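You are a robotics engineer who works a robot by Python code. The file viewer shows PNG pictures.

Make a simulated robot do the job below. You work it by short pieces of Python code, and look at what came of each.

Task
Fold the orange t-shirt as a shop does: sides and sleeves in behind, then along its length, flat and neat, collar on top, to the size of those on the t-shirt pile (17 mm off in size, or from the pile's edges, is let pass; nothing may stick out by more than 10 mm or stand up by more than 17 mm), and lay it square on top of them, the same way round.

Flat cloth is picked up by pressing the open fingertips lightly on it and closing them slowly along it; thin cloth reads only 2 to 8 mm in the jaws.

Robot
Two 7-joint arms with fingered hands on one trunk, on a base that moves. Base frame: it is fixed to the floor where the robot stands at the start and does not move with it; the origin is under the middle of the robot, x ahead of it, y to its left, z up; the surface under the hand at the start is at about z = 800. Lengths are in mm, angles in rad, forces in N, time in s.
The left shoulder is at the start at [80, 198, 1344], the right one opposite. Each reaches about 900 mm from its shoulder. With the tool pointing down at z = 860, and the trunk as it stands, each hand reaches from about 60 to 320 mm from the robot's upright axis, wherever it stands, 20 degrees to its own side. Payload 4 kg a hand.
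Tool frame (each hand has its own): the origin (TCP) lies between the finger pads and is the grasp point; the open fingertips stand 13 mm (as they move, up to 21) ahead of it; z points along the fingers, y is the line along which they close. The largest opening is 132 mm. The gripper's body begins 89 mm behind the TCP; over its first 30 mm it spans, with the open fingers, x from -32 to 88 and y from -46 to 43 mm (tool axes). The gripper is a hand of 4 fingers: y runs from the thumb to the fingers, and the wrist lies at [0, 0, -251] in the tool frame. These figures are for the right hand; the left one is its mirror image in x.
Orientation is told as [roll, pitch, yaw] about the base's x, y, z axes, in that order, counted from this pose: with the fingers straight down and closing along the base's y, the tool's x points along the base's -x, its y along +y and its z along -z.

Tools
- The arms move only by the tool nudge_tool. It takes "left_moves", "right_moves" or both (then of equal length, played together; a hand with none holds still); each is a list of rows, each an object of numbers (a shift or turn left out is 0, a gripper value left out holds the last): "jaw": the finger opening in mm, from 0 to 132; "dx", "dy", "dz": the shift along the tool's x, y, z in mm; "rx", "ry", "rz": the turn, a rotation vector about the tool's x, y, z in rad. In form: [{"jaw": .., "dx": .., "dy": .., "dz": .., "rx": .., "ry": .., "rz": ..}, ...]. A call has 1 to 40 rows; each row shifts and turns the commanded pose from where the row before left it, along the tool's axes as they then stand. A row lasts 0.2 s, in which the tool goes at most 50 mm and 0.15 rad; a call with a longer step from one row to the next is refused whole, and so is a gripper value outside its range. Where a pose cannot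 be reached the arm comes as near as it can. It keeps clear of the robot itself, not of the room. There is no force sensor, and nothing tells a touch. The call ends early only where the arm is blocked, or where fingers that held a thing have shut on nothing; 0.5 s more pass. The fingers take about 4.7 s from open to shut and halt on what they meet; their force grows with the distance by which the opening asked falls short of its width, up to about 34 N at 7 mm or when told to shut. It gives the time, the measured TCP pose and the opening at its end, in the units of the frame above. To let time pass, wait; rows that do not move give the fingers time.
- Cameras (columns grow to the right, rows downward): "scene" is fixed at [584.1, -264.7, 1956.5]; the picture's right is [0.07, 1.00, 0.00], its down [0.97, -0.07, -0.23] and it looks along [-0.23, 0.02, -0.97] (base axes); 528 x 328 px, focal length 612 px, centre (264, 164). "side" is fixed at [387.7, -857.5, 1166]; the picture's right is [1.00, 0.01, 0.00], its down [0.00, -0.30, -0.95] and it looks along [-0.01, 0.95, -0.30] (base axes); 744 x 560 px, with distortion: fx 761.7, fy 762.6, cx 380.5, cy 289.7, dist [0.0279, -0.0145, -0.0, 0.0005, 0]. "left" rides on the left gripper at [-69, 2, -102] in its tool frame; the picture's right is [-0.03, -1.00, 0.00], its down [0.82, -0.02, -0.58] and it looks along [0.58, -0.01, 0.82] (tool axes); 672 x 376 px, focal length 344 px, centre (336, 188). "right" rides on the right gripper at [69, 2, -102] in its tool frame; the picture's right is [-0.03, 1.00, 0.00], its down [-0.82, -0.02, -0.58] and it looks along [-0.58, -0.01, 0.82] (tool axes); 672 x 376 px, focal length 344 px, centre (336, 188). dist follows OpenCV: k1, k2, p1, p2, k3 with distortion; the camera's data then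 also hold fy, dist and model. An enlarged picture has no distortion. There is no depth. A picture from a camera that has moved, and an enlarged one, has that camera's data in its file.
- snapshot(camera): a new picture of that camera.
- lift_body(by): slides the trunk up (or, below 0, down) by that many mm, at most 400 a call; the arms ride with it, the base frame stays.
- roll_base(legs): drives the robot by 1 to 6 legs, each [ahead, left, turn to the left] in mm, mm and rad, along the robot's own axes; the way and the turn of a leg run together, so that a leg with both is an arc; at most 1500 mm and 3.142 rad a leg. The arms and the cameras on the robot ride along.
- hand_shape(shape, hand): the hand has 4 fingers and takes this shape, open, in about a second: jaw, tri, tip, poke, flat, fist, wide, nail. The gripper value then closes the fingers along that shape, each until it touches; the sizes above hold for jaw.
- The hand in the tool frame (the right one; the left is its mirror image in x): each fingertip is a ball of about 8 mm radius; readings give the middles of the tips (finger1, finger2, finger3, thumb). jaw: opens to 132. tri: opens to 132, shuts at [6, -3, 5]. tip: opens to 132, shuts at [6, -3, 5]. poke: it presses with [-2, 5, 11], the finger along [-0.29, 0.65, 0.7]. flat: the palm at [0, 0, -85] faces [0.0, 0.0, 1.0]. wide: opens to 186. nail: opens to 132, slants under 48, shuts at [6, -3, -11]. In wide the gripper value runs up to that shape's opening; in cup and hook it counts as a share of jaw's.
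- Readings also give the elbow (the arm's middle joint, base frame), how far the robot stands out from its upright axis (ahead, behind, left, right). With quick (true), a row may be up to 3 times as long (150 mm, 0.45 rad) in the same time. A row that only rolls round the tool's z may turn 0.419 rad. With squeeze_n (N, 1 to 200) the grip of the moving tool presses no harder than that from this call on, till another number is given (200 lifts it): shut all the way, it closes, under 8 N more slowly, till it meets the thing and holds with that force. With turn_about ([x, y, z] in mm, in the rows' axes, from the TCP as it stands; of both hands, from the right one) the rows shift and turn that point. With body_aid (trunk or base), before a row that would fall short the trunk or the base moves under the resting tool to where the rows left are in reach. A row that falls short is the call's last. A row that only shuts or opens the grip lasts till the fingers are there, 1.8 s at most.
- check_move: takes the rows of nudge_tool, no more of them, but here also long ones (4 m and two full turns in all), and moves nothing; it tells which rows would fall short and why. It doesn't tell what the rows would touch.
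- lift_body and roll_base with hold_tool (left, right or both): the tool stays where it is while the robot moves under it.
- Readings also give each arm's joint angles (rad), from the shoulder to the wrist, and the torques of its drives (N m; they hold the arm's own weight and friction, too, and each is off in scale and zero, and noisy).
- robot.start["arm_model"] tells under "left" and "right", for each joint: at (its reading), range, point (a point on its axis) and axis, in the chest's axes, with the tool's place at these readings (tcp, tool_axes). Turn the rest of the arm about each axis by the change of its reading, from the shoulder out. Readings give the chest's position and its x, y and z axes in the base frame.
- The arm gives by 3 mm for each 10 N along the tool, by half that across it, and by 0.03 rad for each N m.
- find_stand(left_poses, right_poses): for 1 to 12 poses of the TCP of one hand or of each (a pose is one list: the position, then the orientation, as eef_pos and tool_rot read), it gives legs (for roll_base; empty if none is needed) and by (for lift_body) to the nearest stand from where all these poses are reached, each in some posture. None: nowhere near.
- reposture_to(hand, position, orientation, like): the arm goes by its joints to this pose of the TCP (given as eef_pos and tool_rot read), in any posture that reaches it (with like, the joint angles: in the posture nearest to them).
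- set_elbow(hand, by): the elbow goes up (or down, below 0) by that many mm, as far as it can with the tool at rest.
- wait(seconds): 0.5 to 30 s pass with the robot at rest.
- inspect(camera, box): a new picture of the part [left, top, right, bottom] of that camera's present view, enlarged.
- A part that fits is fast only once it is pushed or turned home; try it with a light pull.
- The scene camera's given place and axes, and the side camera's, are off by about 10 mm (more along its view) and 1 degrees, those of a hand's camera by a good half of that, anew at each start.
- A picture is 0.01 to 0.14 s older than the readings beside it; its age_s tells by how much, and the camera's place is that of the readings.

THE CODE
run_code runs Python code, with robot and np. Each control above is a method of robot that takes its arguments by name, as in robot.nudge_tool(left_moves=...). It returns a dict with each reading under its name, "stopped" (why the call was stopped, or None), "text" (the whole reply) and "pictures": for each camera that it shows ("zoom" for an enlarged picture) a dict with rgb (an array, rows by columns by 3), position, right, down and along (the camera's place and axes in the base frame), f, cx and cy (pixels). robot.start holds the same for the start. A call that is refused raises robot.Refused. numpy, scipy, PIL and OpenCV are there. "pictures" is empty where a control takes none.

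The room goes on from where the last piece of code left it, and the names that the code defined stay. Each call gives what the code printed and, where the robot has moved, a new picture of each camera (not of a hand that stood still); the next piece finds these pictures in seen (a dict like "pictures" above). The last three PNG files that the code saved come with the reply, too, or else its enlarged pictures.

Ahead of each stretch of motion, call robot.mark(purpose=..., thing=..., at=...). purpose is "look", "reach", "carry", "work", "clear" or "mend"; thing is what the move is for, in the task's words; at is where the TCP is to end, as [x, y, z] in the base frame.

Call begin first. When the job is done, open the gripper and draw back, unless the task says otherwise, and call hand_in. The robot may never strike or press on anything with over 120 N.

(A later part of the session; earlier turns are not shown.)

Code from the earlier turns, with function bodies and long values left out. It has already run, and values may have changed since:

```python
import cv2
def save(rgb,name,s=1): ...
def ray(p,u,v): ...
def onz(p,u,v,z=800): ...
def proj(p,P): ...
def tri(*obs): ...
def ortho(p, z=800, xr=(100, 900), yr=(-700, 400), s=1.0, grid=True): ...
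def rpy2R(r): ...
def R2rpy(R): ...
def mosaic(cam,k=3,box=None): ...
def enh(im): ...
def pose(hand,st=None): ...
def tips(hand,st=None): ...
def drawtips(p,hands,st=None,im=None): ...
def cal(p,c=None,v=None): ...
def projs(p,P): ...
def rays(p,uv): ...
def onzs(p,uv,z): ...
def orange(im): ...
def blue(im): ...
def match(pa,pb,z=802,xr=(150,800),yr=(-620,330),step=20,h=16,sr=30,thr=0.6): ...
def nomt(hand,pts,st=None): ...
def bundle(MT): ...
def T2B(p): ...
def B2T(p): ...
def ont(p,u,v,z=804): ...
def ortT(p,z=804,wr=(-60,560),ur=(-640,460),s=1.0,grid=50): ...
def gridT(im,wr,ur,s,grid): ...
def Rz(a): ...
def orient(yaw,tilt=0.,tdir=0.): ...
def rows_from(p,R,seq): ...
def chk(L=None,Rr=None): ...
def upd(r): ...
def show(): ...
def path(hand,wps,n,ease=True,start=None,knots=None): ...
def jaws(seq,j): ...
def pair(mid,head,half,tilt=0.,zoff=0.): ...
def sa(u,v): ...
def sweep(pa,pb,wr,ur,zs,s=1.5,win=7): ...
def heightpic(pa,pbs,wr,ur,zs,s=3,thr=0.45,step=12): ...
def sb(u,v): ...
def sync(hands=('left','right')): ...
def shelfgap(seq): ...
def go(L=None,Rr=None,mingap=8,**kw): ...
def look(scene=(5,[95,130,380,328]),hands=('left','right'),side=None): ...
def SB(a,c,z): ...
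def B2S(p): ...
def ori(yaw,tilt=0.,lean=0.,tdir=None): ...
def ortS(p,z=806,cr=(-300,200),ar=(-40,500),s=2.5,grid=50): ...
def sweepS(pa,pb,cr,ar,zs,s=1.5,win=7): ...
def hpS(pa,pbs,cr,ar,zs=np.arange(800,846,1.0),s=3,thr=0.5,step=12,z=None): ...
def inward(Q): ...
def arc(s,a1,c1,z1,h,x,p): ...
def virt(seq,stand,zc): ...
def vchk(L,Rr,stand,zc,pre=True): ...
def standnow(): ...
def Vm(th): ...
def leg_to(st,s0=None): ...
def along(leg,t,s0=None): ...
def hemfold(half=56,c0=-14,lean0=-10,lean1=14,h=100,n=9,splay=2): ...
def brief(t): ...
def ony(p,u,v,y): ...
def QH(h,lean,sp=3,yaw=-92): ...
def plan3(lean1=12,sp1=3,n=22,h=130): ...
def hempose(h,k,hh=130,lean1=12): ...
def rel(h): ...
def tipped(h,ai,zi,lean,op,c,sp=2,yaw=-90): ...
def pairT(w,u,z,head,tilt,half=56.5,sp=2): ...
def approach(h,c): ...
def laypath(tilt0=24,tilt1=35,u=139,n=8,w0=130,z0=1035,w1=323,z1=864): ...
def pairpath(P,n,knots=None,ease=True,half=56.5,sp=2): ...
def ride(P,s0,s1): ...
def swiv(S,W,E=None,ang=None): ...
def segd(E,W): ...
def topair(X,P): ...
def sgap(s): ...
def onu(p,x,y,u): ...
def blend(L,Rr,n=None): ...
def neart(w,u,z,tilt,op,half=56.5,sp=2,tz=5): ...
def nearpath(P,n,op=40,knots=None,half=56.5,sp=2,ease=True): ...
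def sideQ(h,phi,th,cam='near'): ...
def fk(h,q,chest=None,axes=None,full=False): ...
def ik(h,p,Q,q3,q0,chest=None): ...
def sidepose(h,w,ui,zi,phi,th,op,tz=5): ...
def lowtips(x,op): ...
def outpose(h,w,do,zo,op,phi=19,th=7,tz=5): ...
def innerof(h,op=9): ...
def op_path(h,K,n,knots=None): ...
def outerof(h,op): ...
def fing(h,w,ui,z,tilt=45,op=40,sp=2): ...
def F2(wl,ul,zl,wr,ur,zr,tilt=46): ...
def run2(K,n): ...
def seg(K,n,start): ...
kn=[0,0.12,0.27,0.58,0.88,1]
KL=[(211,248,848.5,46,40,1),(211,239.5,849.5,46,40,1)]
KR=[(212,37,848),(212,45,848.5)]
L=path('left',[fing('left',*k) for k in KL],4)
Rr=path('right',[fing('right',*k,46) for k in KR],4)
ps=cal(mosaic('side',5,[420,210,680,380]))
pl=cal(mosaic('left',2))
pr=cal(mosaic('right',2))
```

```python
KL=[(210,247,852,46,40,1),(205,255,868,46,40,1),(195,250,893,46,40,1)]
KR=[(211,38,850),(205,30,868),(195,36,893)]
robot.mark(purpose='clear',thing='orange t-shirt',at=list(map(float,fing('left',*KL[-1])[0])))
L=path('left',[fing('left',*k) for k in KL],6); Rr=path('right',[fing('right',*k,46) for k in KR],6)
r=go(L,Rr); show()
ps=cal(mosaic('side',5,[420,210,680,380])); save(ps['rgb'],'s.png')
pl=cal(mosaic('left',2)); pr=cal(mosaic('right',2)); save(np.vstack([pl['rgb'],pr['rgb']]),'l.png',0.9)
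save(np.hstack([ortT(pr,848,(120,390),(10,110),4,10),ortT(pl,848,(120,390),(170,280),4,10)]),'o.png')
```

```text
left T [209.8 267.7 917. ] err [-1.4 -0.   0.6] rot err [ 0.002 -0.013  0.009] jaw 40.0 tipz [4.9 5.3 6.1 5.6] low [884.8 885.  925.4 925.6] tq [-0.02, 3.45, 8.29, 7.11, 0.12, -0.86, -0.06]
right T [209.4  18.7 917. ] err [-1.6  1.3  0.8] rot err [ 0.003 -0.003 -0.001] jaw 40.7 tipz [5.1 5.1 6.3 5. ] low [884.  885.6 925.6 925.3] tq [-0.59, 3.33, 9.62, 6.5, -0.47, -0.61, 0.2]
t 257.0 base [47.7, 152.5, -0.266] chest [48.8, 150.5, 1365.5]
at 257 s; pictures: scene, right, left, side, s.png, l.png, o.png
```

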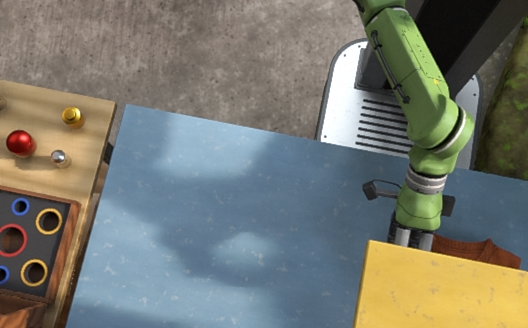

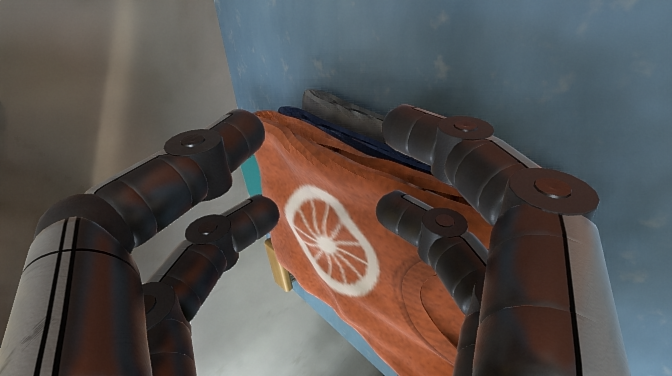

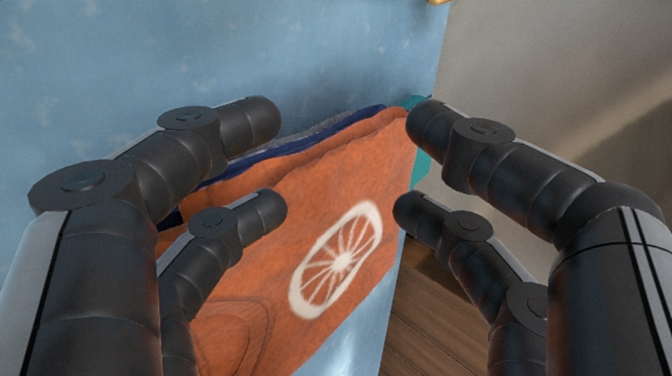

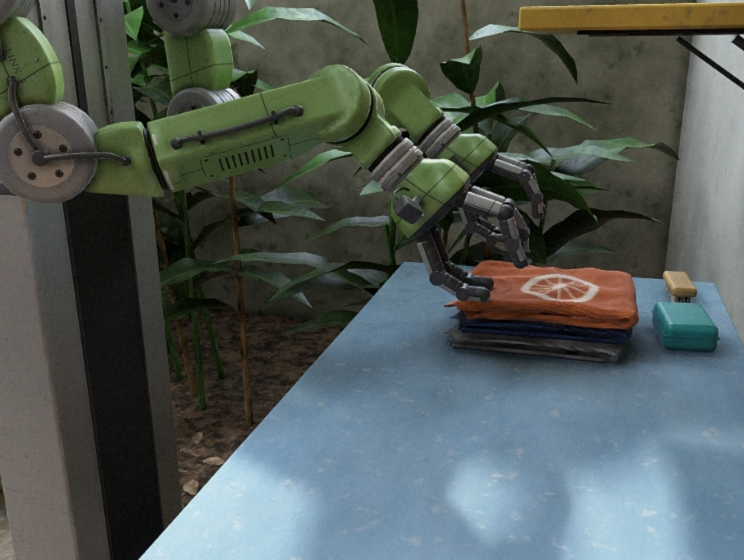

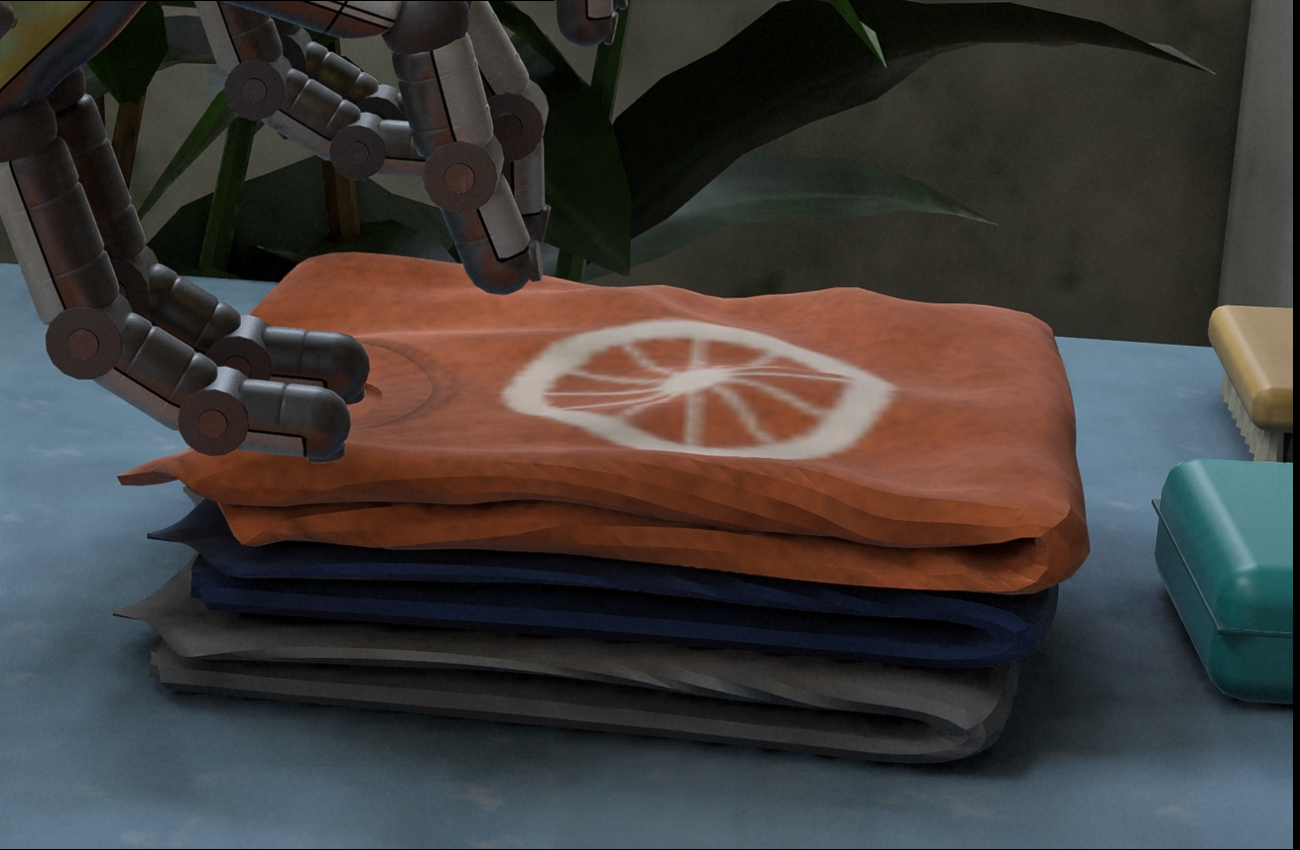

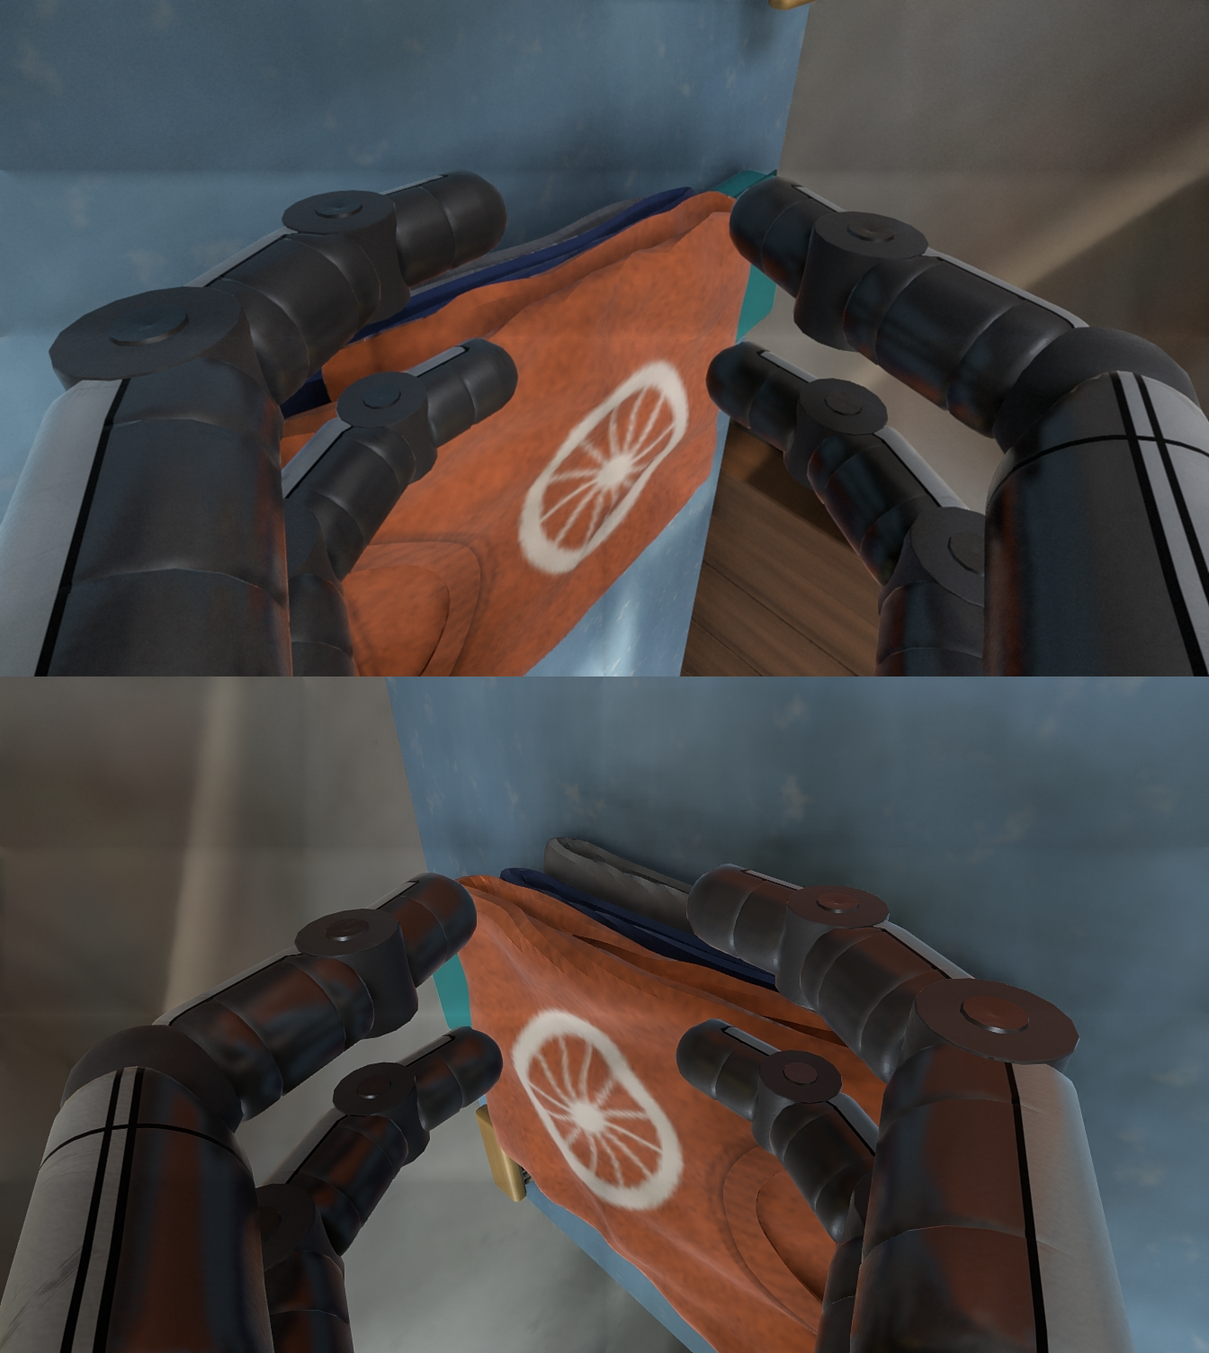

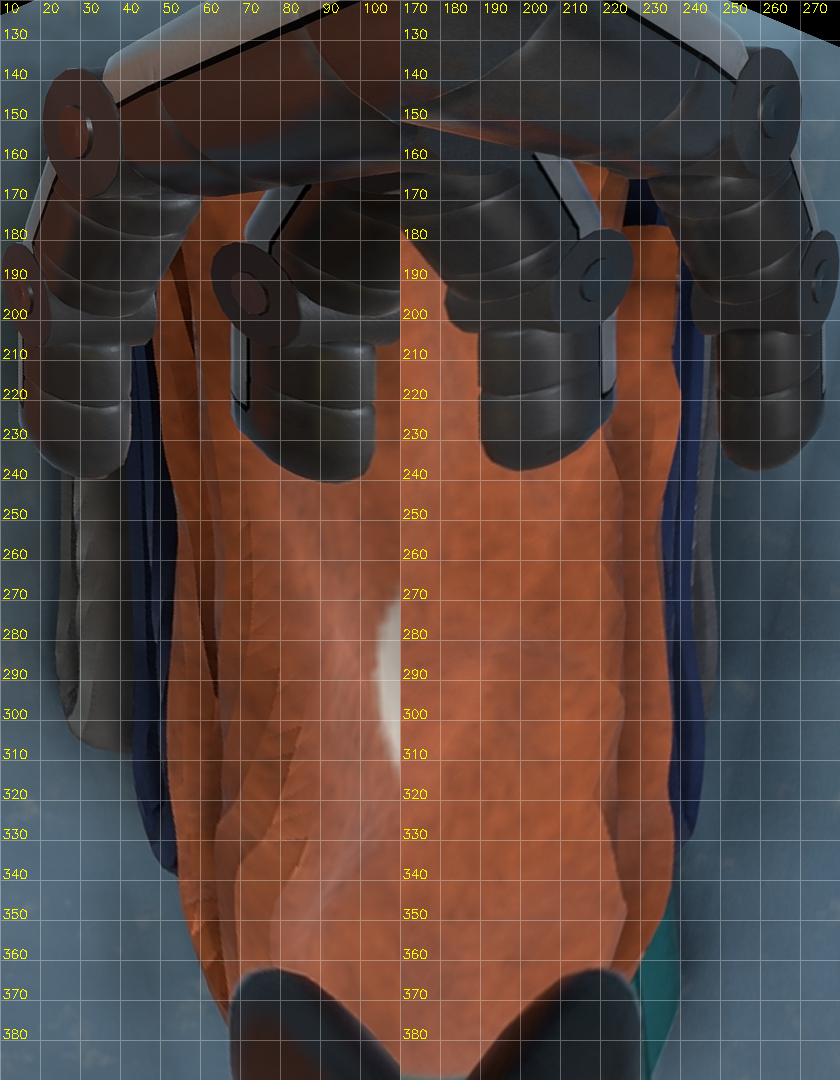

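```python
V1=dict(l=cal(mosaic('left',3)),r=cal(mosaic('right',3)),s=ps)
KL=[(183,222,903,46,40,1),(165,182,908,46,40,1)]
KR=[(183,63,903),(165,101,908)]
robot.mark(purpose='look',thing='orange t-shirt',at=list(map(float,fing('left',*KL[-1])[0])))
L=path('left',[fing('left',*k) for k in KL],6); Rr=path('right',[fing('right',*k,46) for k in KR],6)
r=go(L,Rr); show()
ps=cal(mosaic('side',5,[420,210,680,380])); save(ps['rgb'],'s.png')
pl=cal(mosaic('left',3)); pr=cal(mosaic('right',3)); save(np.vstack([pl['rgb'],pr['rgb']]),'l.png',0.6)
V2=dict(l=pl,r=pr,s=ps)
print(B2T(pl['position']),B2T(pr['position']),B2T(V1['l']['position']),B2T(V1['r']['position']))
save(np.hstack([ortT(pr,848,(120,390),(10,110),4,10),ortT(pl,848,(120,390),(170,280),4,10)]),'o.png')
```

```text
left T [180.6 199.  931.5] err [-0.8 -0.9  0.1] rot err [ 0.002 -0.013  0.009] jaw 40.0 tipz [4.9 5.3 6.1 5.6] low [899.3 899.5 939.9 940.1] tq [0.31, 2.6, 7.86, 6.89, -0.1, -0.85, -0.02]
right T [179.6  84.2 932.5] err [-1.3  1.8  1.3] rot err [ 0.003 -0.003 -0.001] jaw 40.7 tipz [5.1 5.1 6.3 5. ] low [899.5 901.1 941.1 940.8] tq [-0.21, 3.72, 9.64, 6.41, -0.5, -0.66, 0.2]
t 258.8 base [47.7, 152.5, -0.266] chest [48.8, 150.6, 1365.5]
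[105.14749246 265.41518779 995.94382085] [104.39699897   8.40480834 998.74798389] [134.48647429 334.04554869 981.2411881 ] [134.26104817 -57.10022241 983.35253563]
at 259 s; pictures: scene, right, left, side, s.png, l.png, o.png
```

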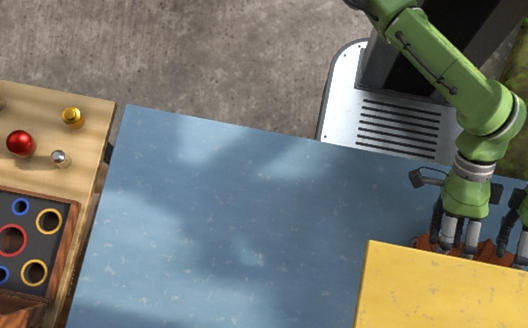

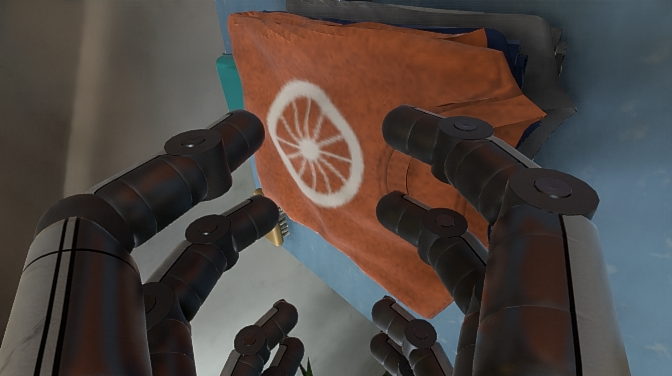

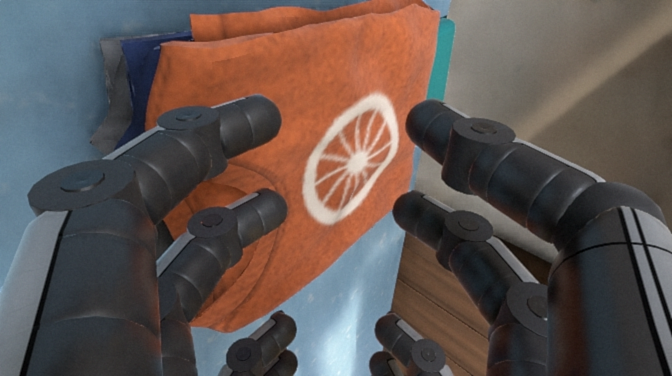

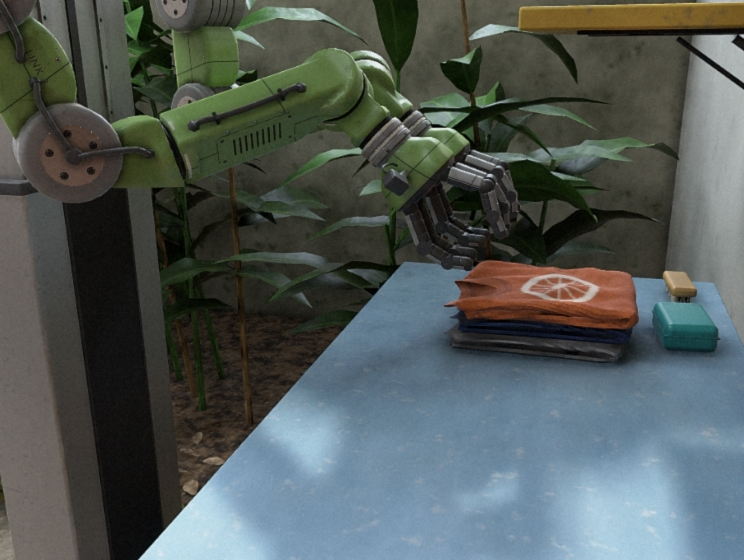

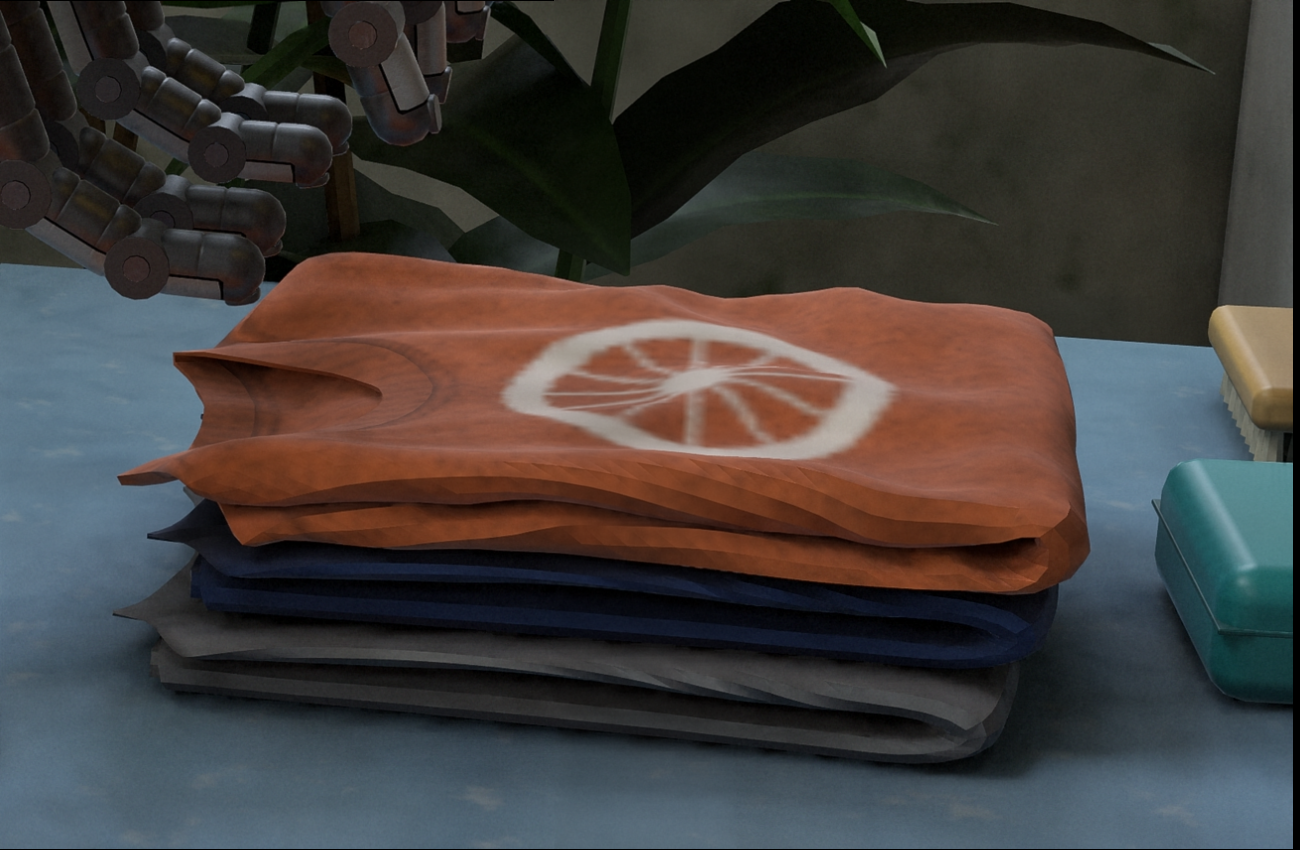

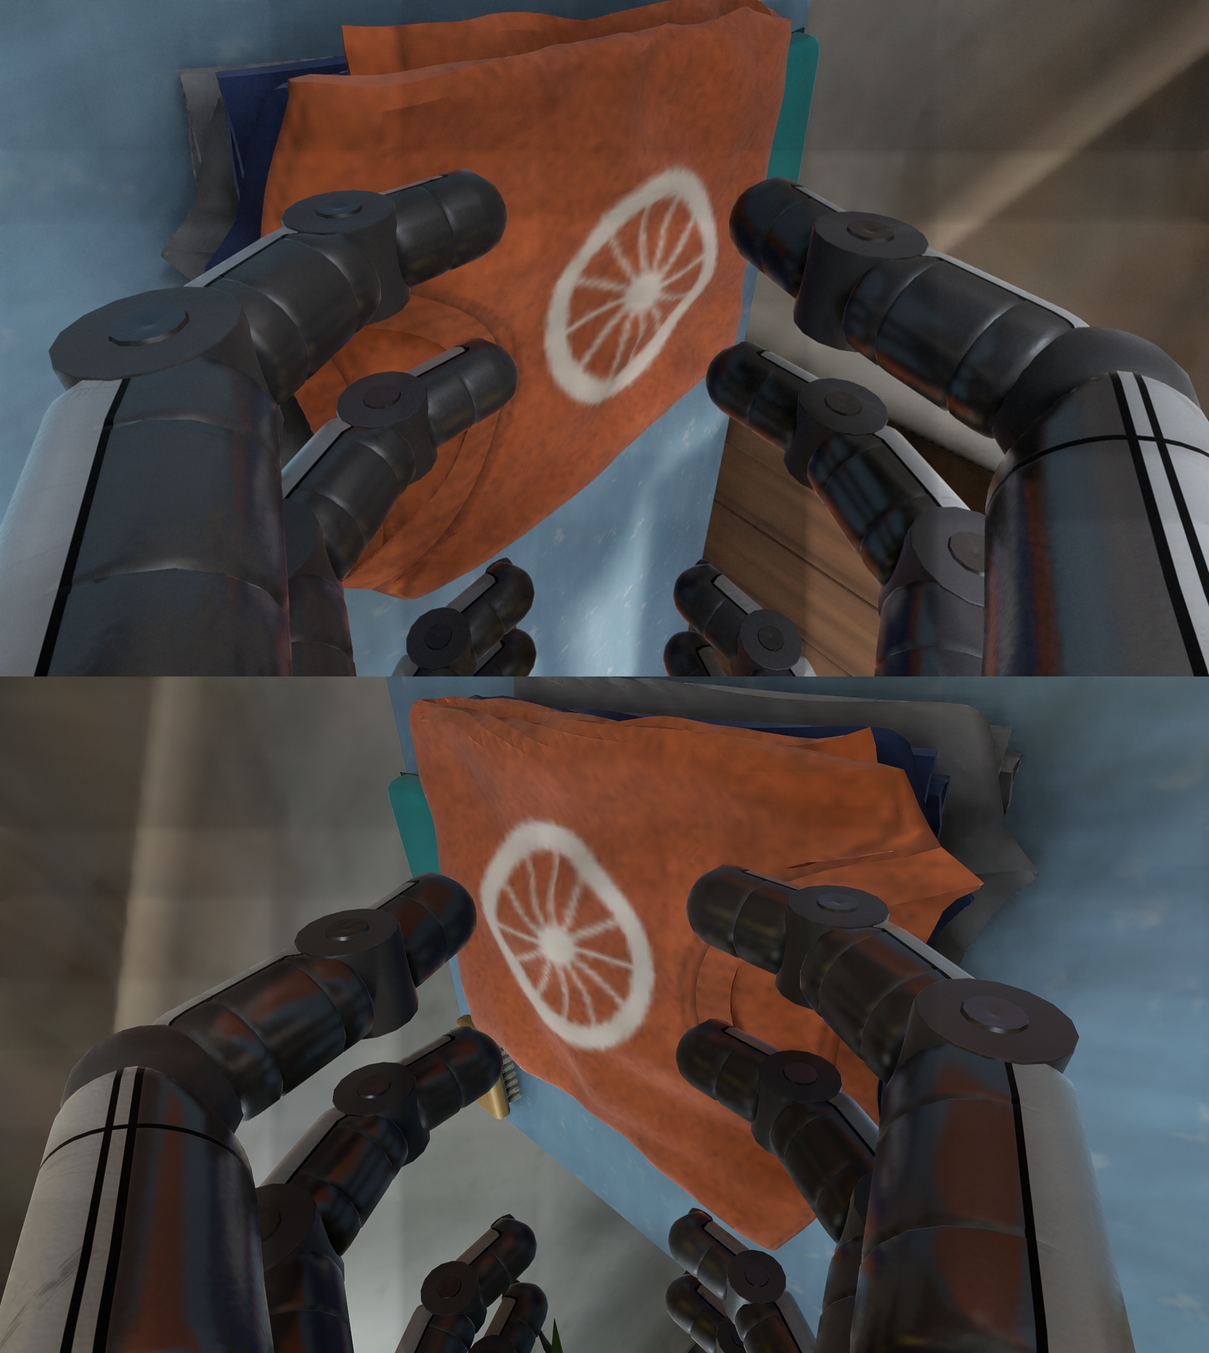

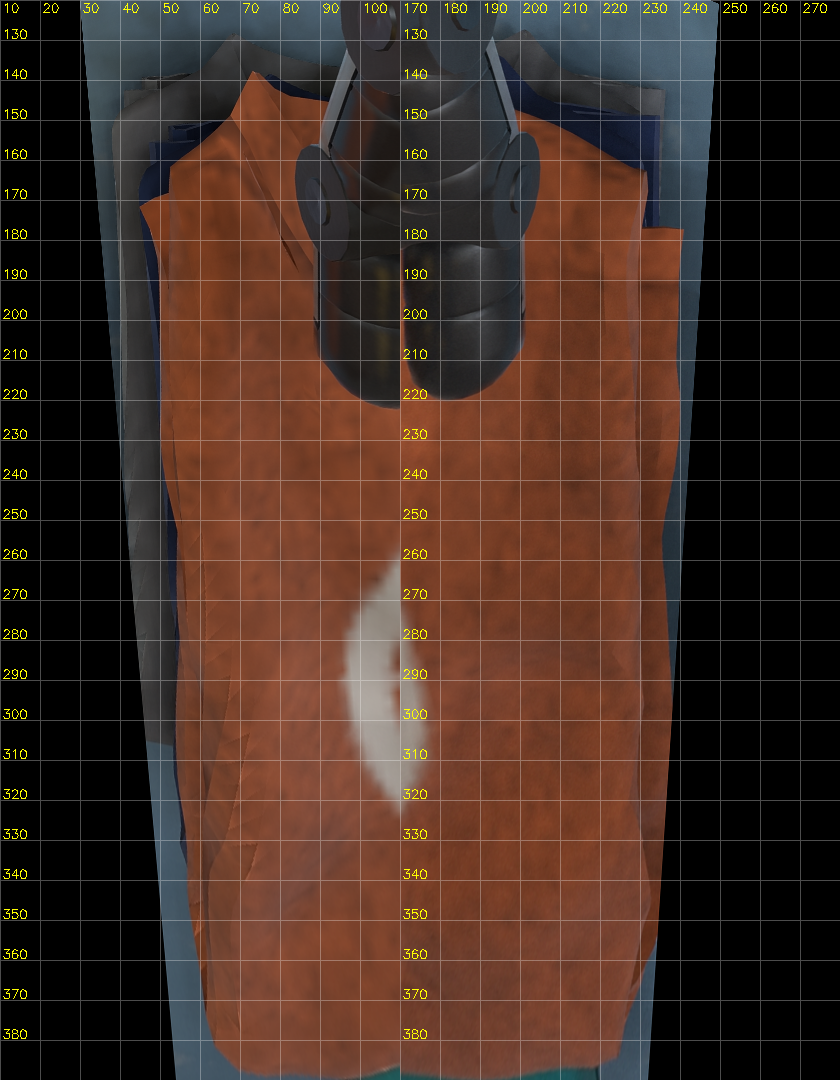

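```python
def top_sil(p,xs,y0=200,y1=480):
    im=p['rgb'].astype(int); m=(im[...,0]-im[...,2]>45)&(im[...,0]>1.45*im[...,1])
    return [(x,y0+int(np.argmax(m[y0:y1,x]))) for x in xs]
for x,y in top_sil(ps,range(300,1060,40)): print(x,y,onu(ps,x,y,222),onu(ps,x,y,230))
print('tips',onu(ps,118,478,70),onu(ps,174,355,182),'fold',onu(ps,1089,550,62),onu(ps,1075,420,140),onu(ps,1052,330,222))
print('navy',onu(ps,147,537,70),onu(ps,1058,610,62),'grey',onu(ps,113,613,66),onu(ps,1018,685,55))
# stereo heights of the top from the two hand cameras and the side camera
def wz(p,z): return ortT(p,z,(130,380),(40,245),3,0)
out=[]
for z in (858,864,870):
    a=wz(pl,z).astype(float); b=wz(pr,z).astype(float)
    out.append(gridT((0.5*a+0.5*b).astype(np.uint8),(130,380),(40,245),3,20))
save(np.hstack(out),'o.png',0.8)
```

```text
300 264 [158.5 222.  864.4] [157.4 230.  862.1]
340 253 [169.7 222.  868.4] [168.6 230.  866.1]
380 254 [180.9 222.  868.9] [179.9 230.  866.6]
420 259 [192.  222.  868.2] [191.2 230.  866. ]
460 265 [203.2 222.  867.3] [202.4 230.  865. ]
500 269 [214.3 222.  866.9] [213.6 230.  864.6]
540 276 [225.3 222.  865.7] [224.7 230.  863.4]
580 285 [236.3 222.  863.9] [235.8 230.  861.6]
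620 288 [247.2 222.  863.8] [246.8 230.  861.5]
660 286 [258.  222.  865.2] [257.6 230.  862.9]
700 295 [268.9 222.  863.4] [268.6 230.  861. ]
740 299 [279.6 222.  863. ] [279.4 230.  860.7]
780 296 [290.1 222.  864.6] [290.  230.  862.3]
820 291 [300.6 222.  866.8] [300.6 230.  864.5]
860 290 [311.  222.  867.9] [311.1 230.  865.6]
900 300 [321.7 222.  865.8] [321.8 230.  863.5]
940 305 [332.2 222.  865.2] [332.4 230.  862.9]
980 307 [342.5 222.  865.4] [342.8 230.  863.1]
1020 313 [352.9 222.  864.5] [353.3 230.  862.2]
tips [136.2  70.  849.9] [130.1 182.  847.4] fold [365.1  62.  855. ] [364.3 140.  861.5] [361.5 222.  860.3]
navy [143.8  70.  835. ] [359.7  62.  839.7] grey [136.3  66.  815.5] [352.1  55.  822.9]
at 259 s; pictures: o.png
```

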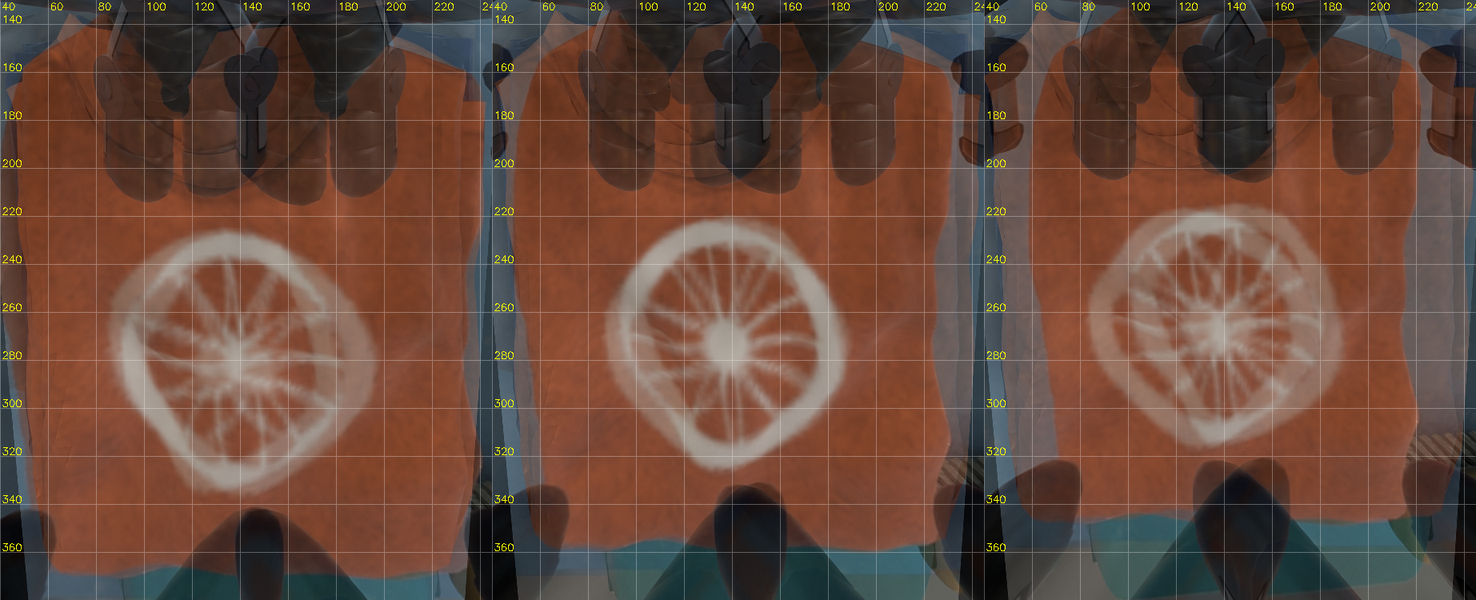

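```python
def crop(p,box,s,name,step=20,gain=1.6):
    im=np.clip(p['rgb'][box[1]:box[3],box[0]:box[2]].astype(float)*gain,0,255).astype(np.uint8)
    im=cv2.resize(im,None,fx=s,fy=s,interpolation=cv2.INTER_CUBIC)
    for x in range((box[0]//step+1)*step,box[2],step):
        X=int((x-box[0])*s); cv2.line(im,(X,0),(X,8),(255,255,0),1)
        if x%(step*2)==0: cv2.putText(im,str(x),(X-12,20),0,0.4,(255,255,0),1)
    for y in range((box[1]//step+1)*step,box[3],step):
        Y=int((y-box[1])*s); cv2.line(im,(0,Y),(8,Y),(255,255,0),1)
        if y%(step*2)==0: cv2.putText(im,str(y),(10,Y+4),0,0.4,(255,255,0),1)
    save(im,name)
crop(pl,(220,0,720,560),2,'a.png'); crop(pr,(1360,20,1800,500),2,'b.png'); crop(ps,(80,230,400,720),2,'c.png')
```

```text
at 259 s; pictures: a.png, b.png, c.png
```

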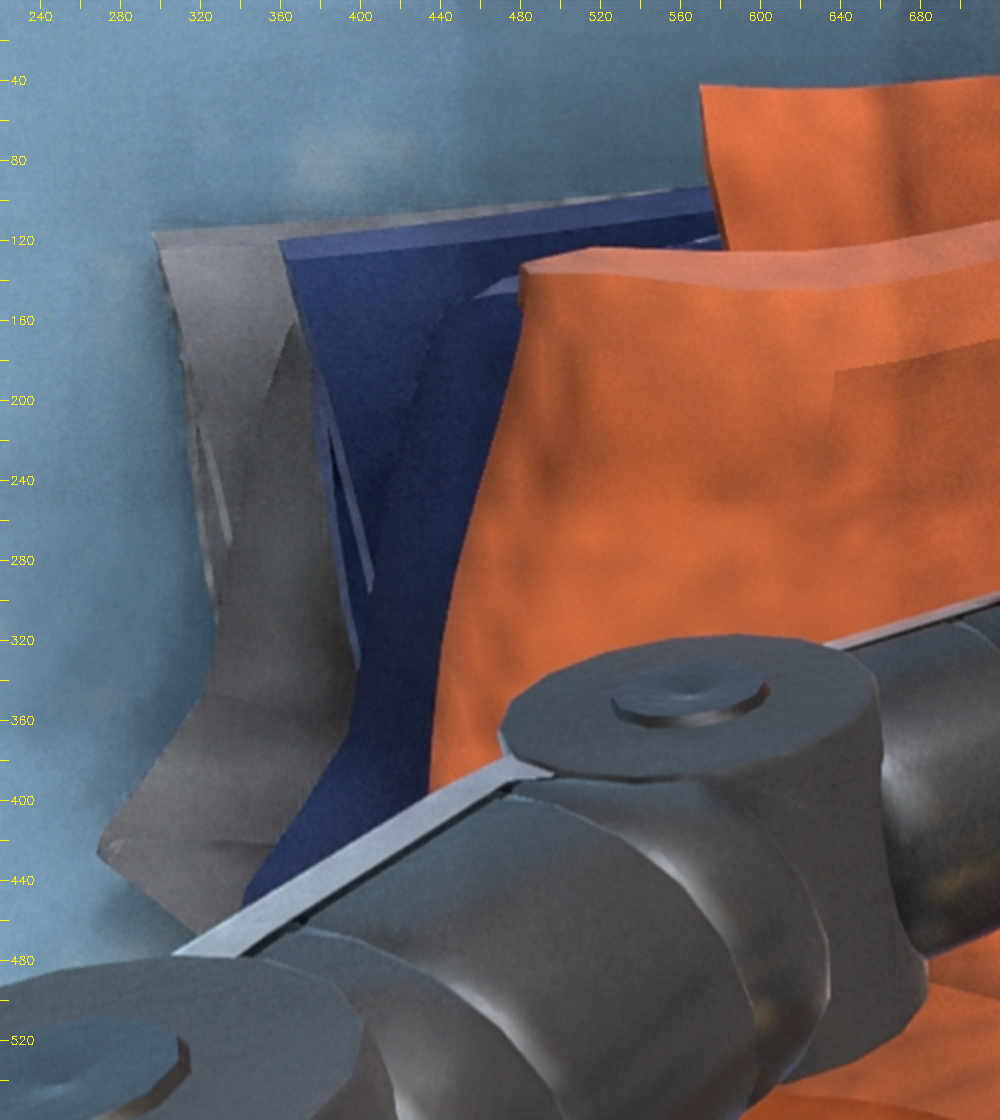

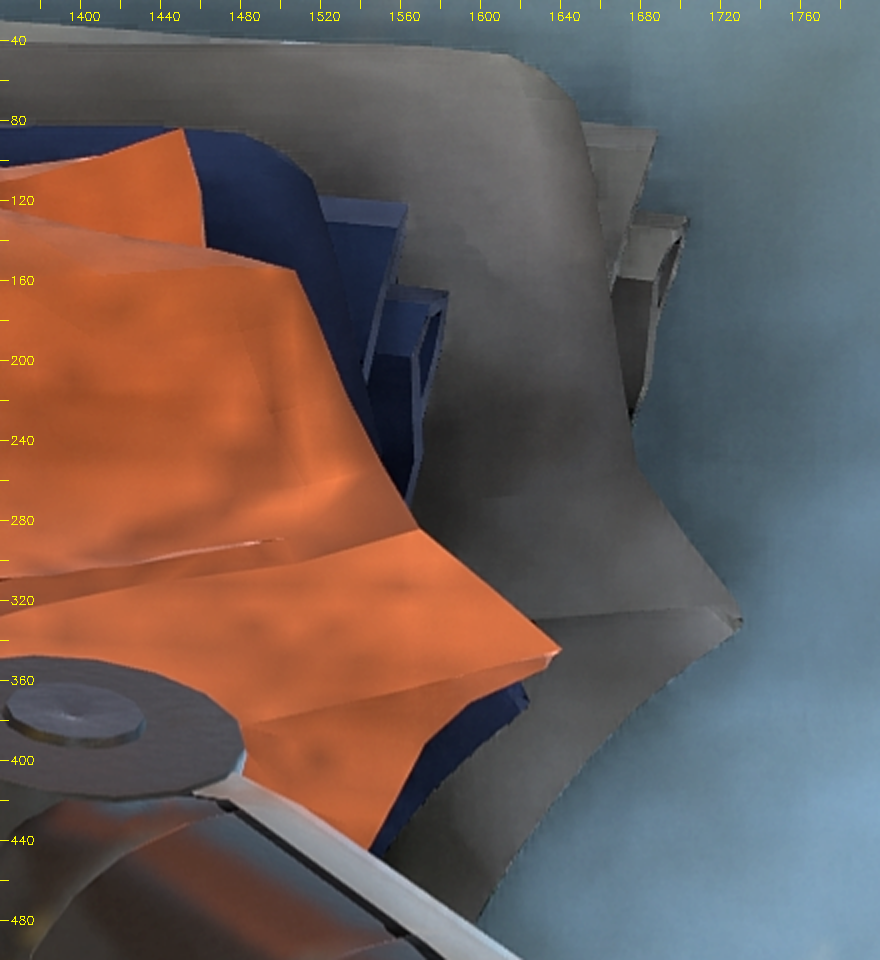

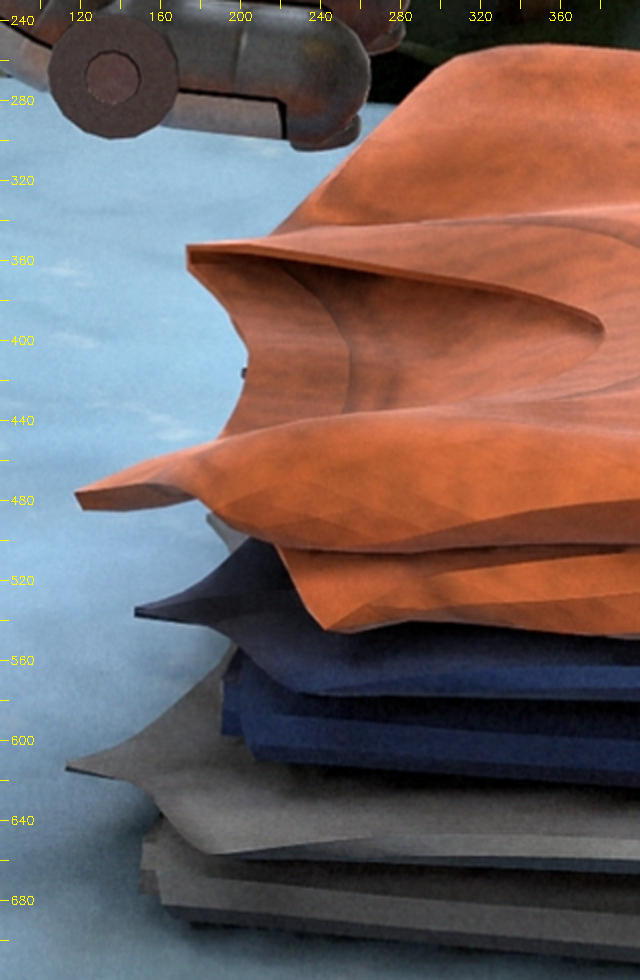

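```python
def T(*o):
    X,e=tri(*o); return B2T(X).round(1),np.round(e,1)
print('orange R tip',T((pr,1640,344),(ps,117,476)))
print('navy R tip',T((pr,1623,370),(ps,147,535)))
print('grey R tip',T((pr,1730,331),(ps,113,614)))
print('hem R corner',T((pr,1451,84),(ps,243,545)))
print('R shoulder',T((pr,1507,155),(ps,219,503)))
print('navy hem R',T((pr,1563,122),(ps,203,600)))
def onz(p,x,y,z):
    o,d=ray(p,x,y); return B2T(o+d*(z-o[2])/d[2]).round(1)
print('grey L tip',onz(pl,269,426,813),'navy hem L',onz(pl,360,120,825),'grey hem L',onz(pl,296,116,805),'orange hem L',onz(pl,570,43,843),'orange L shoulder',onz(pl,480,131,858),onz(pl,480,131,862))
for u in (175,182,190,195): print(u,onu(ps,174,353,u))
pc=cal(mosaic('scene',5,[400,200,528,290])); save(pc['rgb'],'c.png',1.5)
crop(pr,(620,0,1000,560),2,'a.png'); crop(pl,(1100,0,1400,500),2,'b.png')
```

```text
orange R tip (array([136.4,  71.7, 850.2]), array([0.9, 0.9]))
navy R tip (array([141.9,  84.9, 830.4]), array([0.8, 0.8]))
grey R tip (array([133.8,  83.5, 808.6]), array([0.8, 0.8]))
hem R corner (array([172.3,  45.2, 844.8]), array([0.7, 0.7]))
R shoulder (array([162.6,  52.4, 850.9]), array([2., 2.]))
navy hem R (array([161.9,  52.3, 826.9]), array([0.8, 0.8]))
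grey L tip [132.6 186.  813. ] navy hem L [155.7 230.2 825. ] grey hem L [153.1 227.8 805. ] orange hem L [179.7 240.  843. ] orange L shoulder [158.7 234.  858. ] [157.2 234.9 862. ]
175 [131.3 175.  850.2]
182 [130.1 182.  848. ]
190 [128.7 190.  845.5]
195 [127.9 195.  843.9]
at 259 s; pictures: c.png, a.png, b.png
```

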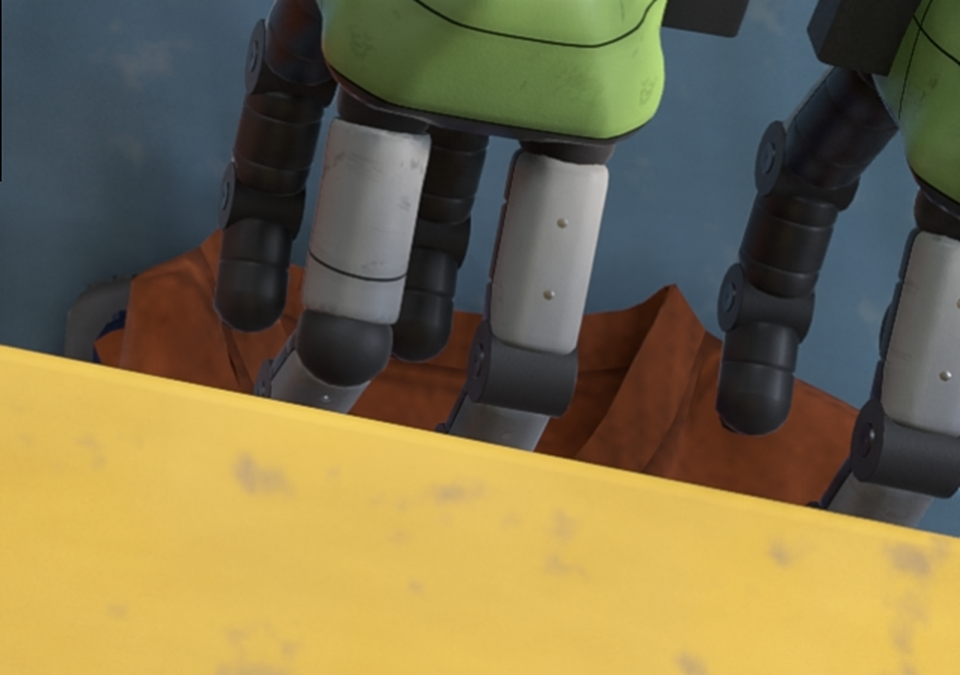

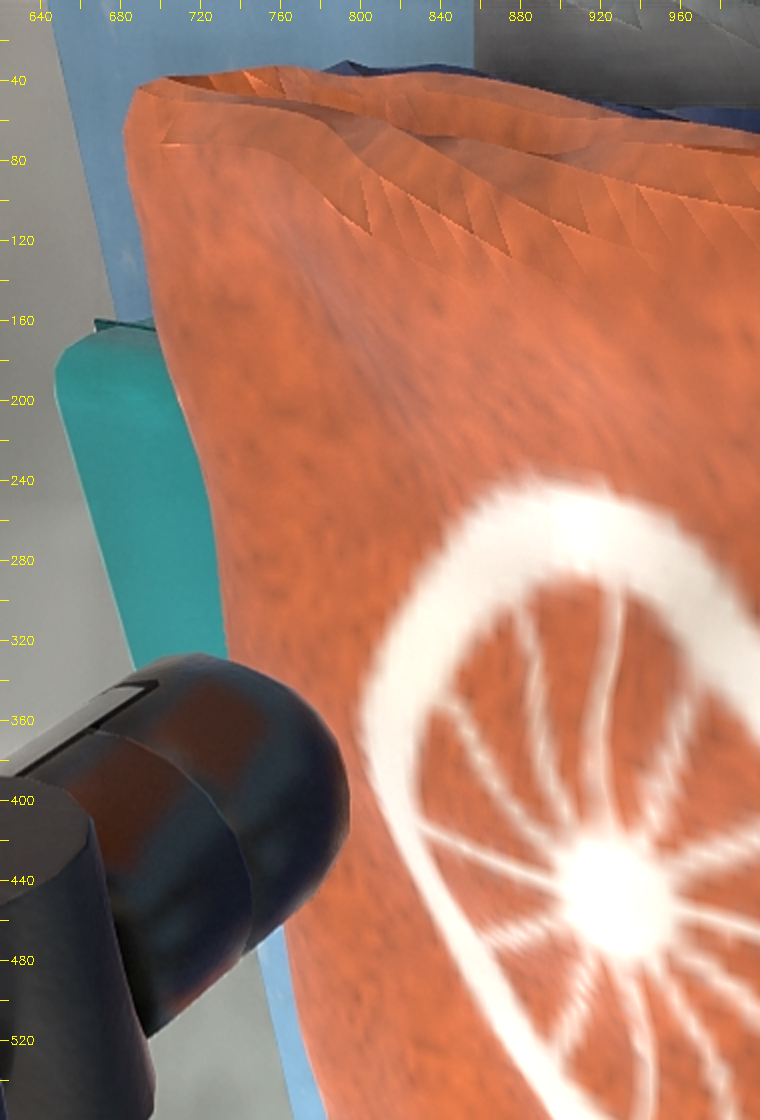

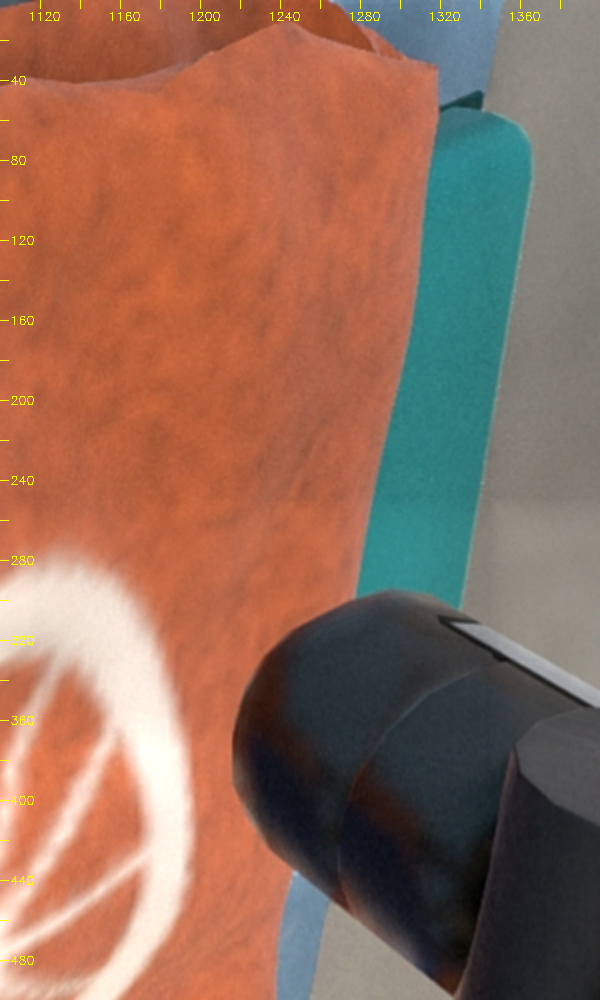

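```python
print('orange L tip',T((pc,673/1.5,285/1.5),(ps,174,353)))
kL=lambda w,u,z:fing('left',w,u,z,46,40,1); kR=lambda w,u,z:fing('right',w,u,z,46)
robot.mark(purpose='work',thing='orange t-shirt',at=list(map(float,kL(300,181,864.5)[0])))
kn=[0,0.45,0.8,1]
L=path('left',[kL(240,181,901),kL(287,180,884),kL(290,180,864.5)],9,knots=kn); Rr=path('right',[kR(240,101,901),kR(287,101,884),kR(290,101,864)],9,knots=kn)
L+=path('left',[kL(300,181,864.5)],4,start=L[-1]); Rr+=path('right',[kR(296,101.5,864)],4,start=Rr[-1])
r=go(L,Rr); show()
ps=cal(mosaic('side',5,[420,210,680,380])); save(ps['rgb'],'s.png')
pl=cal(mosaic('left',2)); pr=cal(mosaic('right',2))
save(np.hstack([ortT(pr,848,(120,390),(10,110),4,10),ortT(pl,848,(120,390),(170,280),4,10)]),'o.png')
```

```text
orange L tip (array([130.6, 179.5, 848.8]), array([0.1, 0.1]))
left T [316.3 199.5 889.2] err [0.4 0.4 1.3] rot err [ 0.002 -0.013  0.009] jaw 40.0 tipz [4.9 5.3 6.1 5.6] low [857.  857.2 897.6 897.8] tq [-0.6, 8.43, 10.58, 7.06, -0.08, -0.69, -0.03]
right T [311.1  84.2 888.5] err [-0.9  1.1  1.3] rot err [ 0.004 -0.001 -0.001] jaw 40.3 tipz [5.7 5.1 6.3 5. ] low [855.6 857.2 897.1 896.8] tq [-0.18, 8.55, 11.41, 6.41, -0.5, -0.62, 0.22]
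t 261.9 base [47.7, 152.5, -0.266] chest [50.1, 150.3, 1365.5]
at 262 s; pictures: scene, right, left, side, s.png, o.png
```

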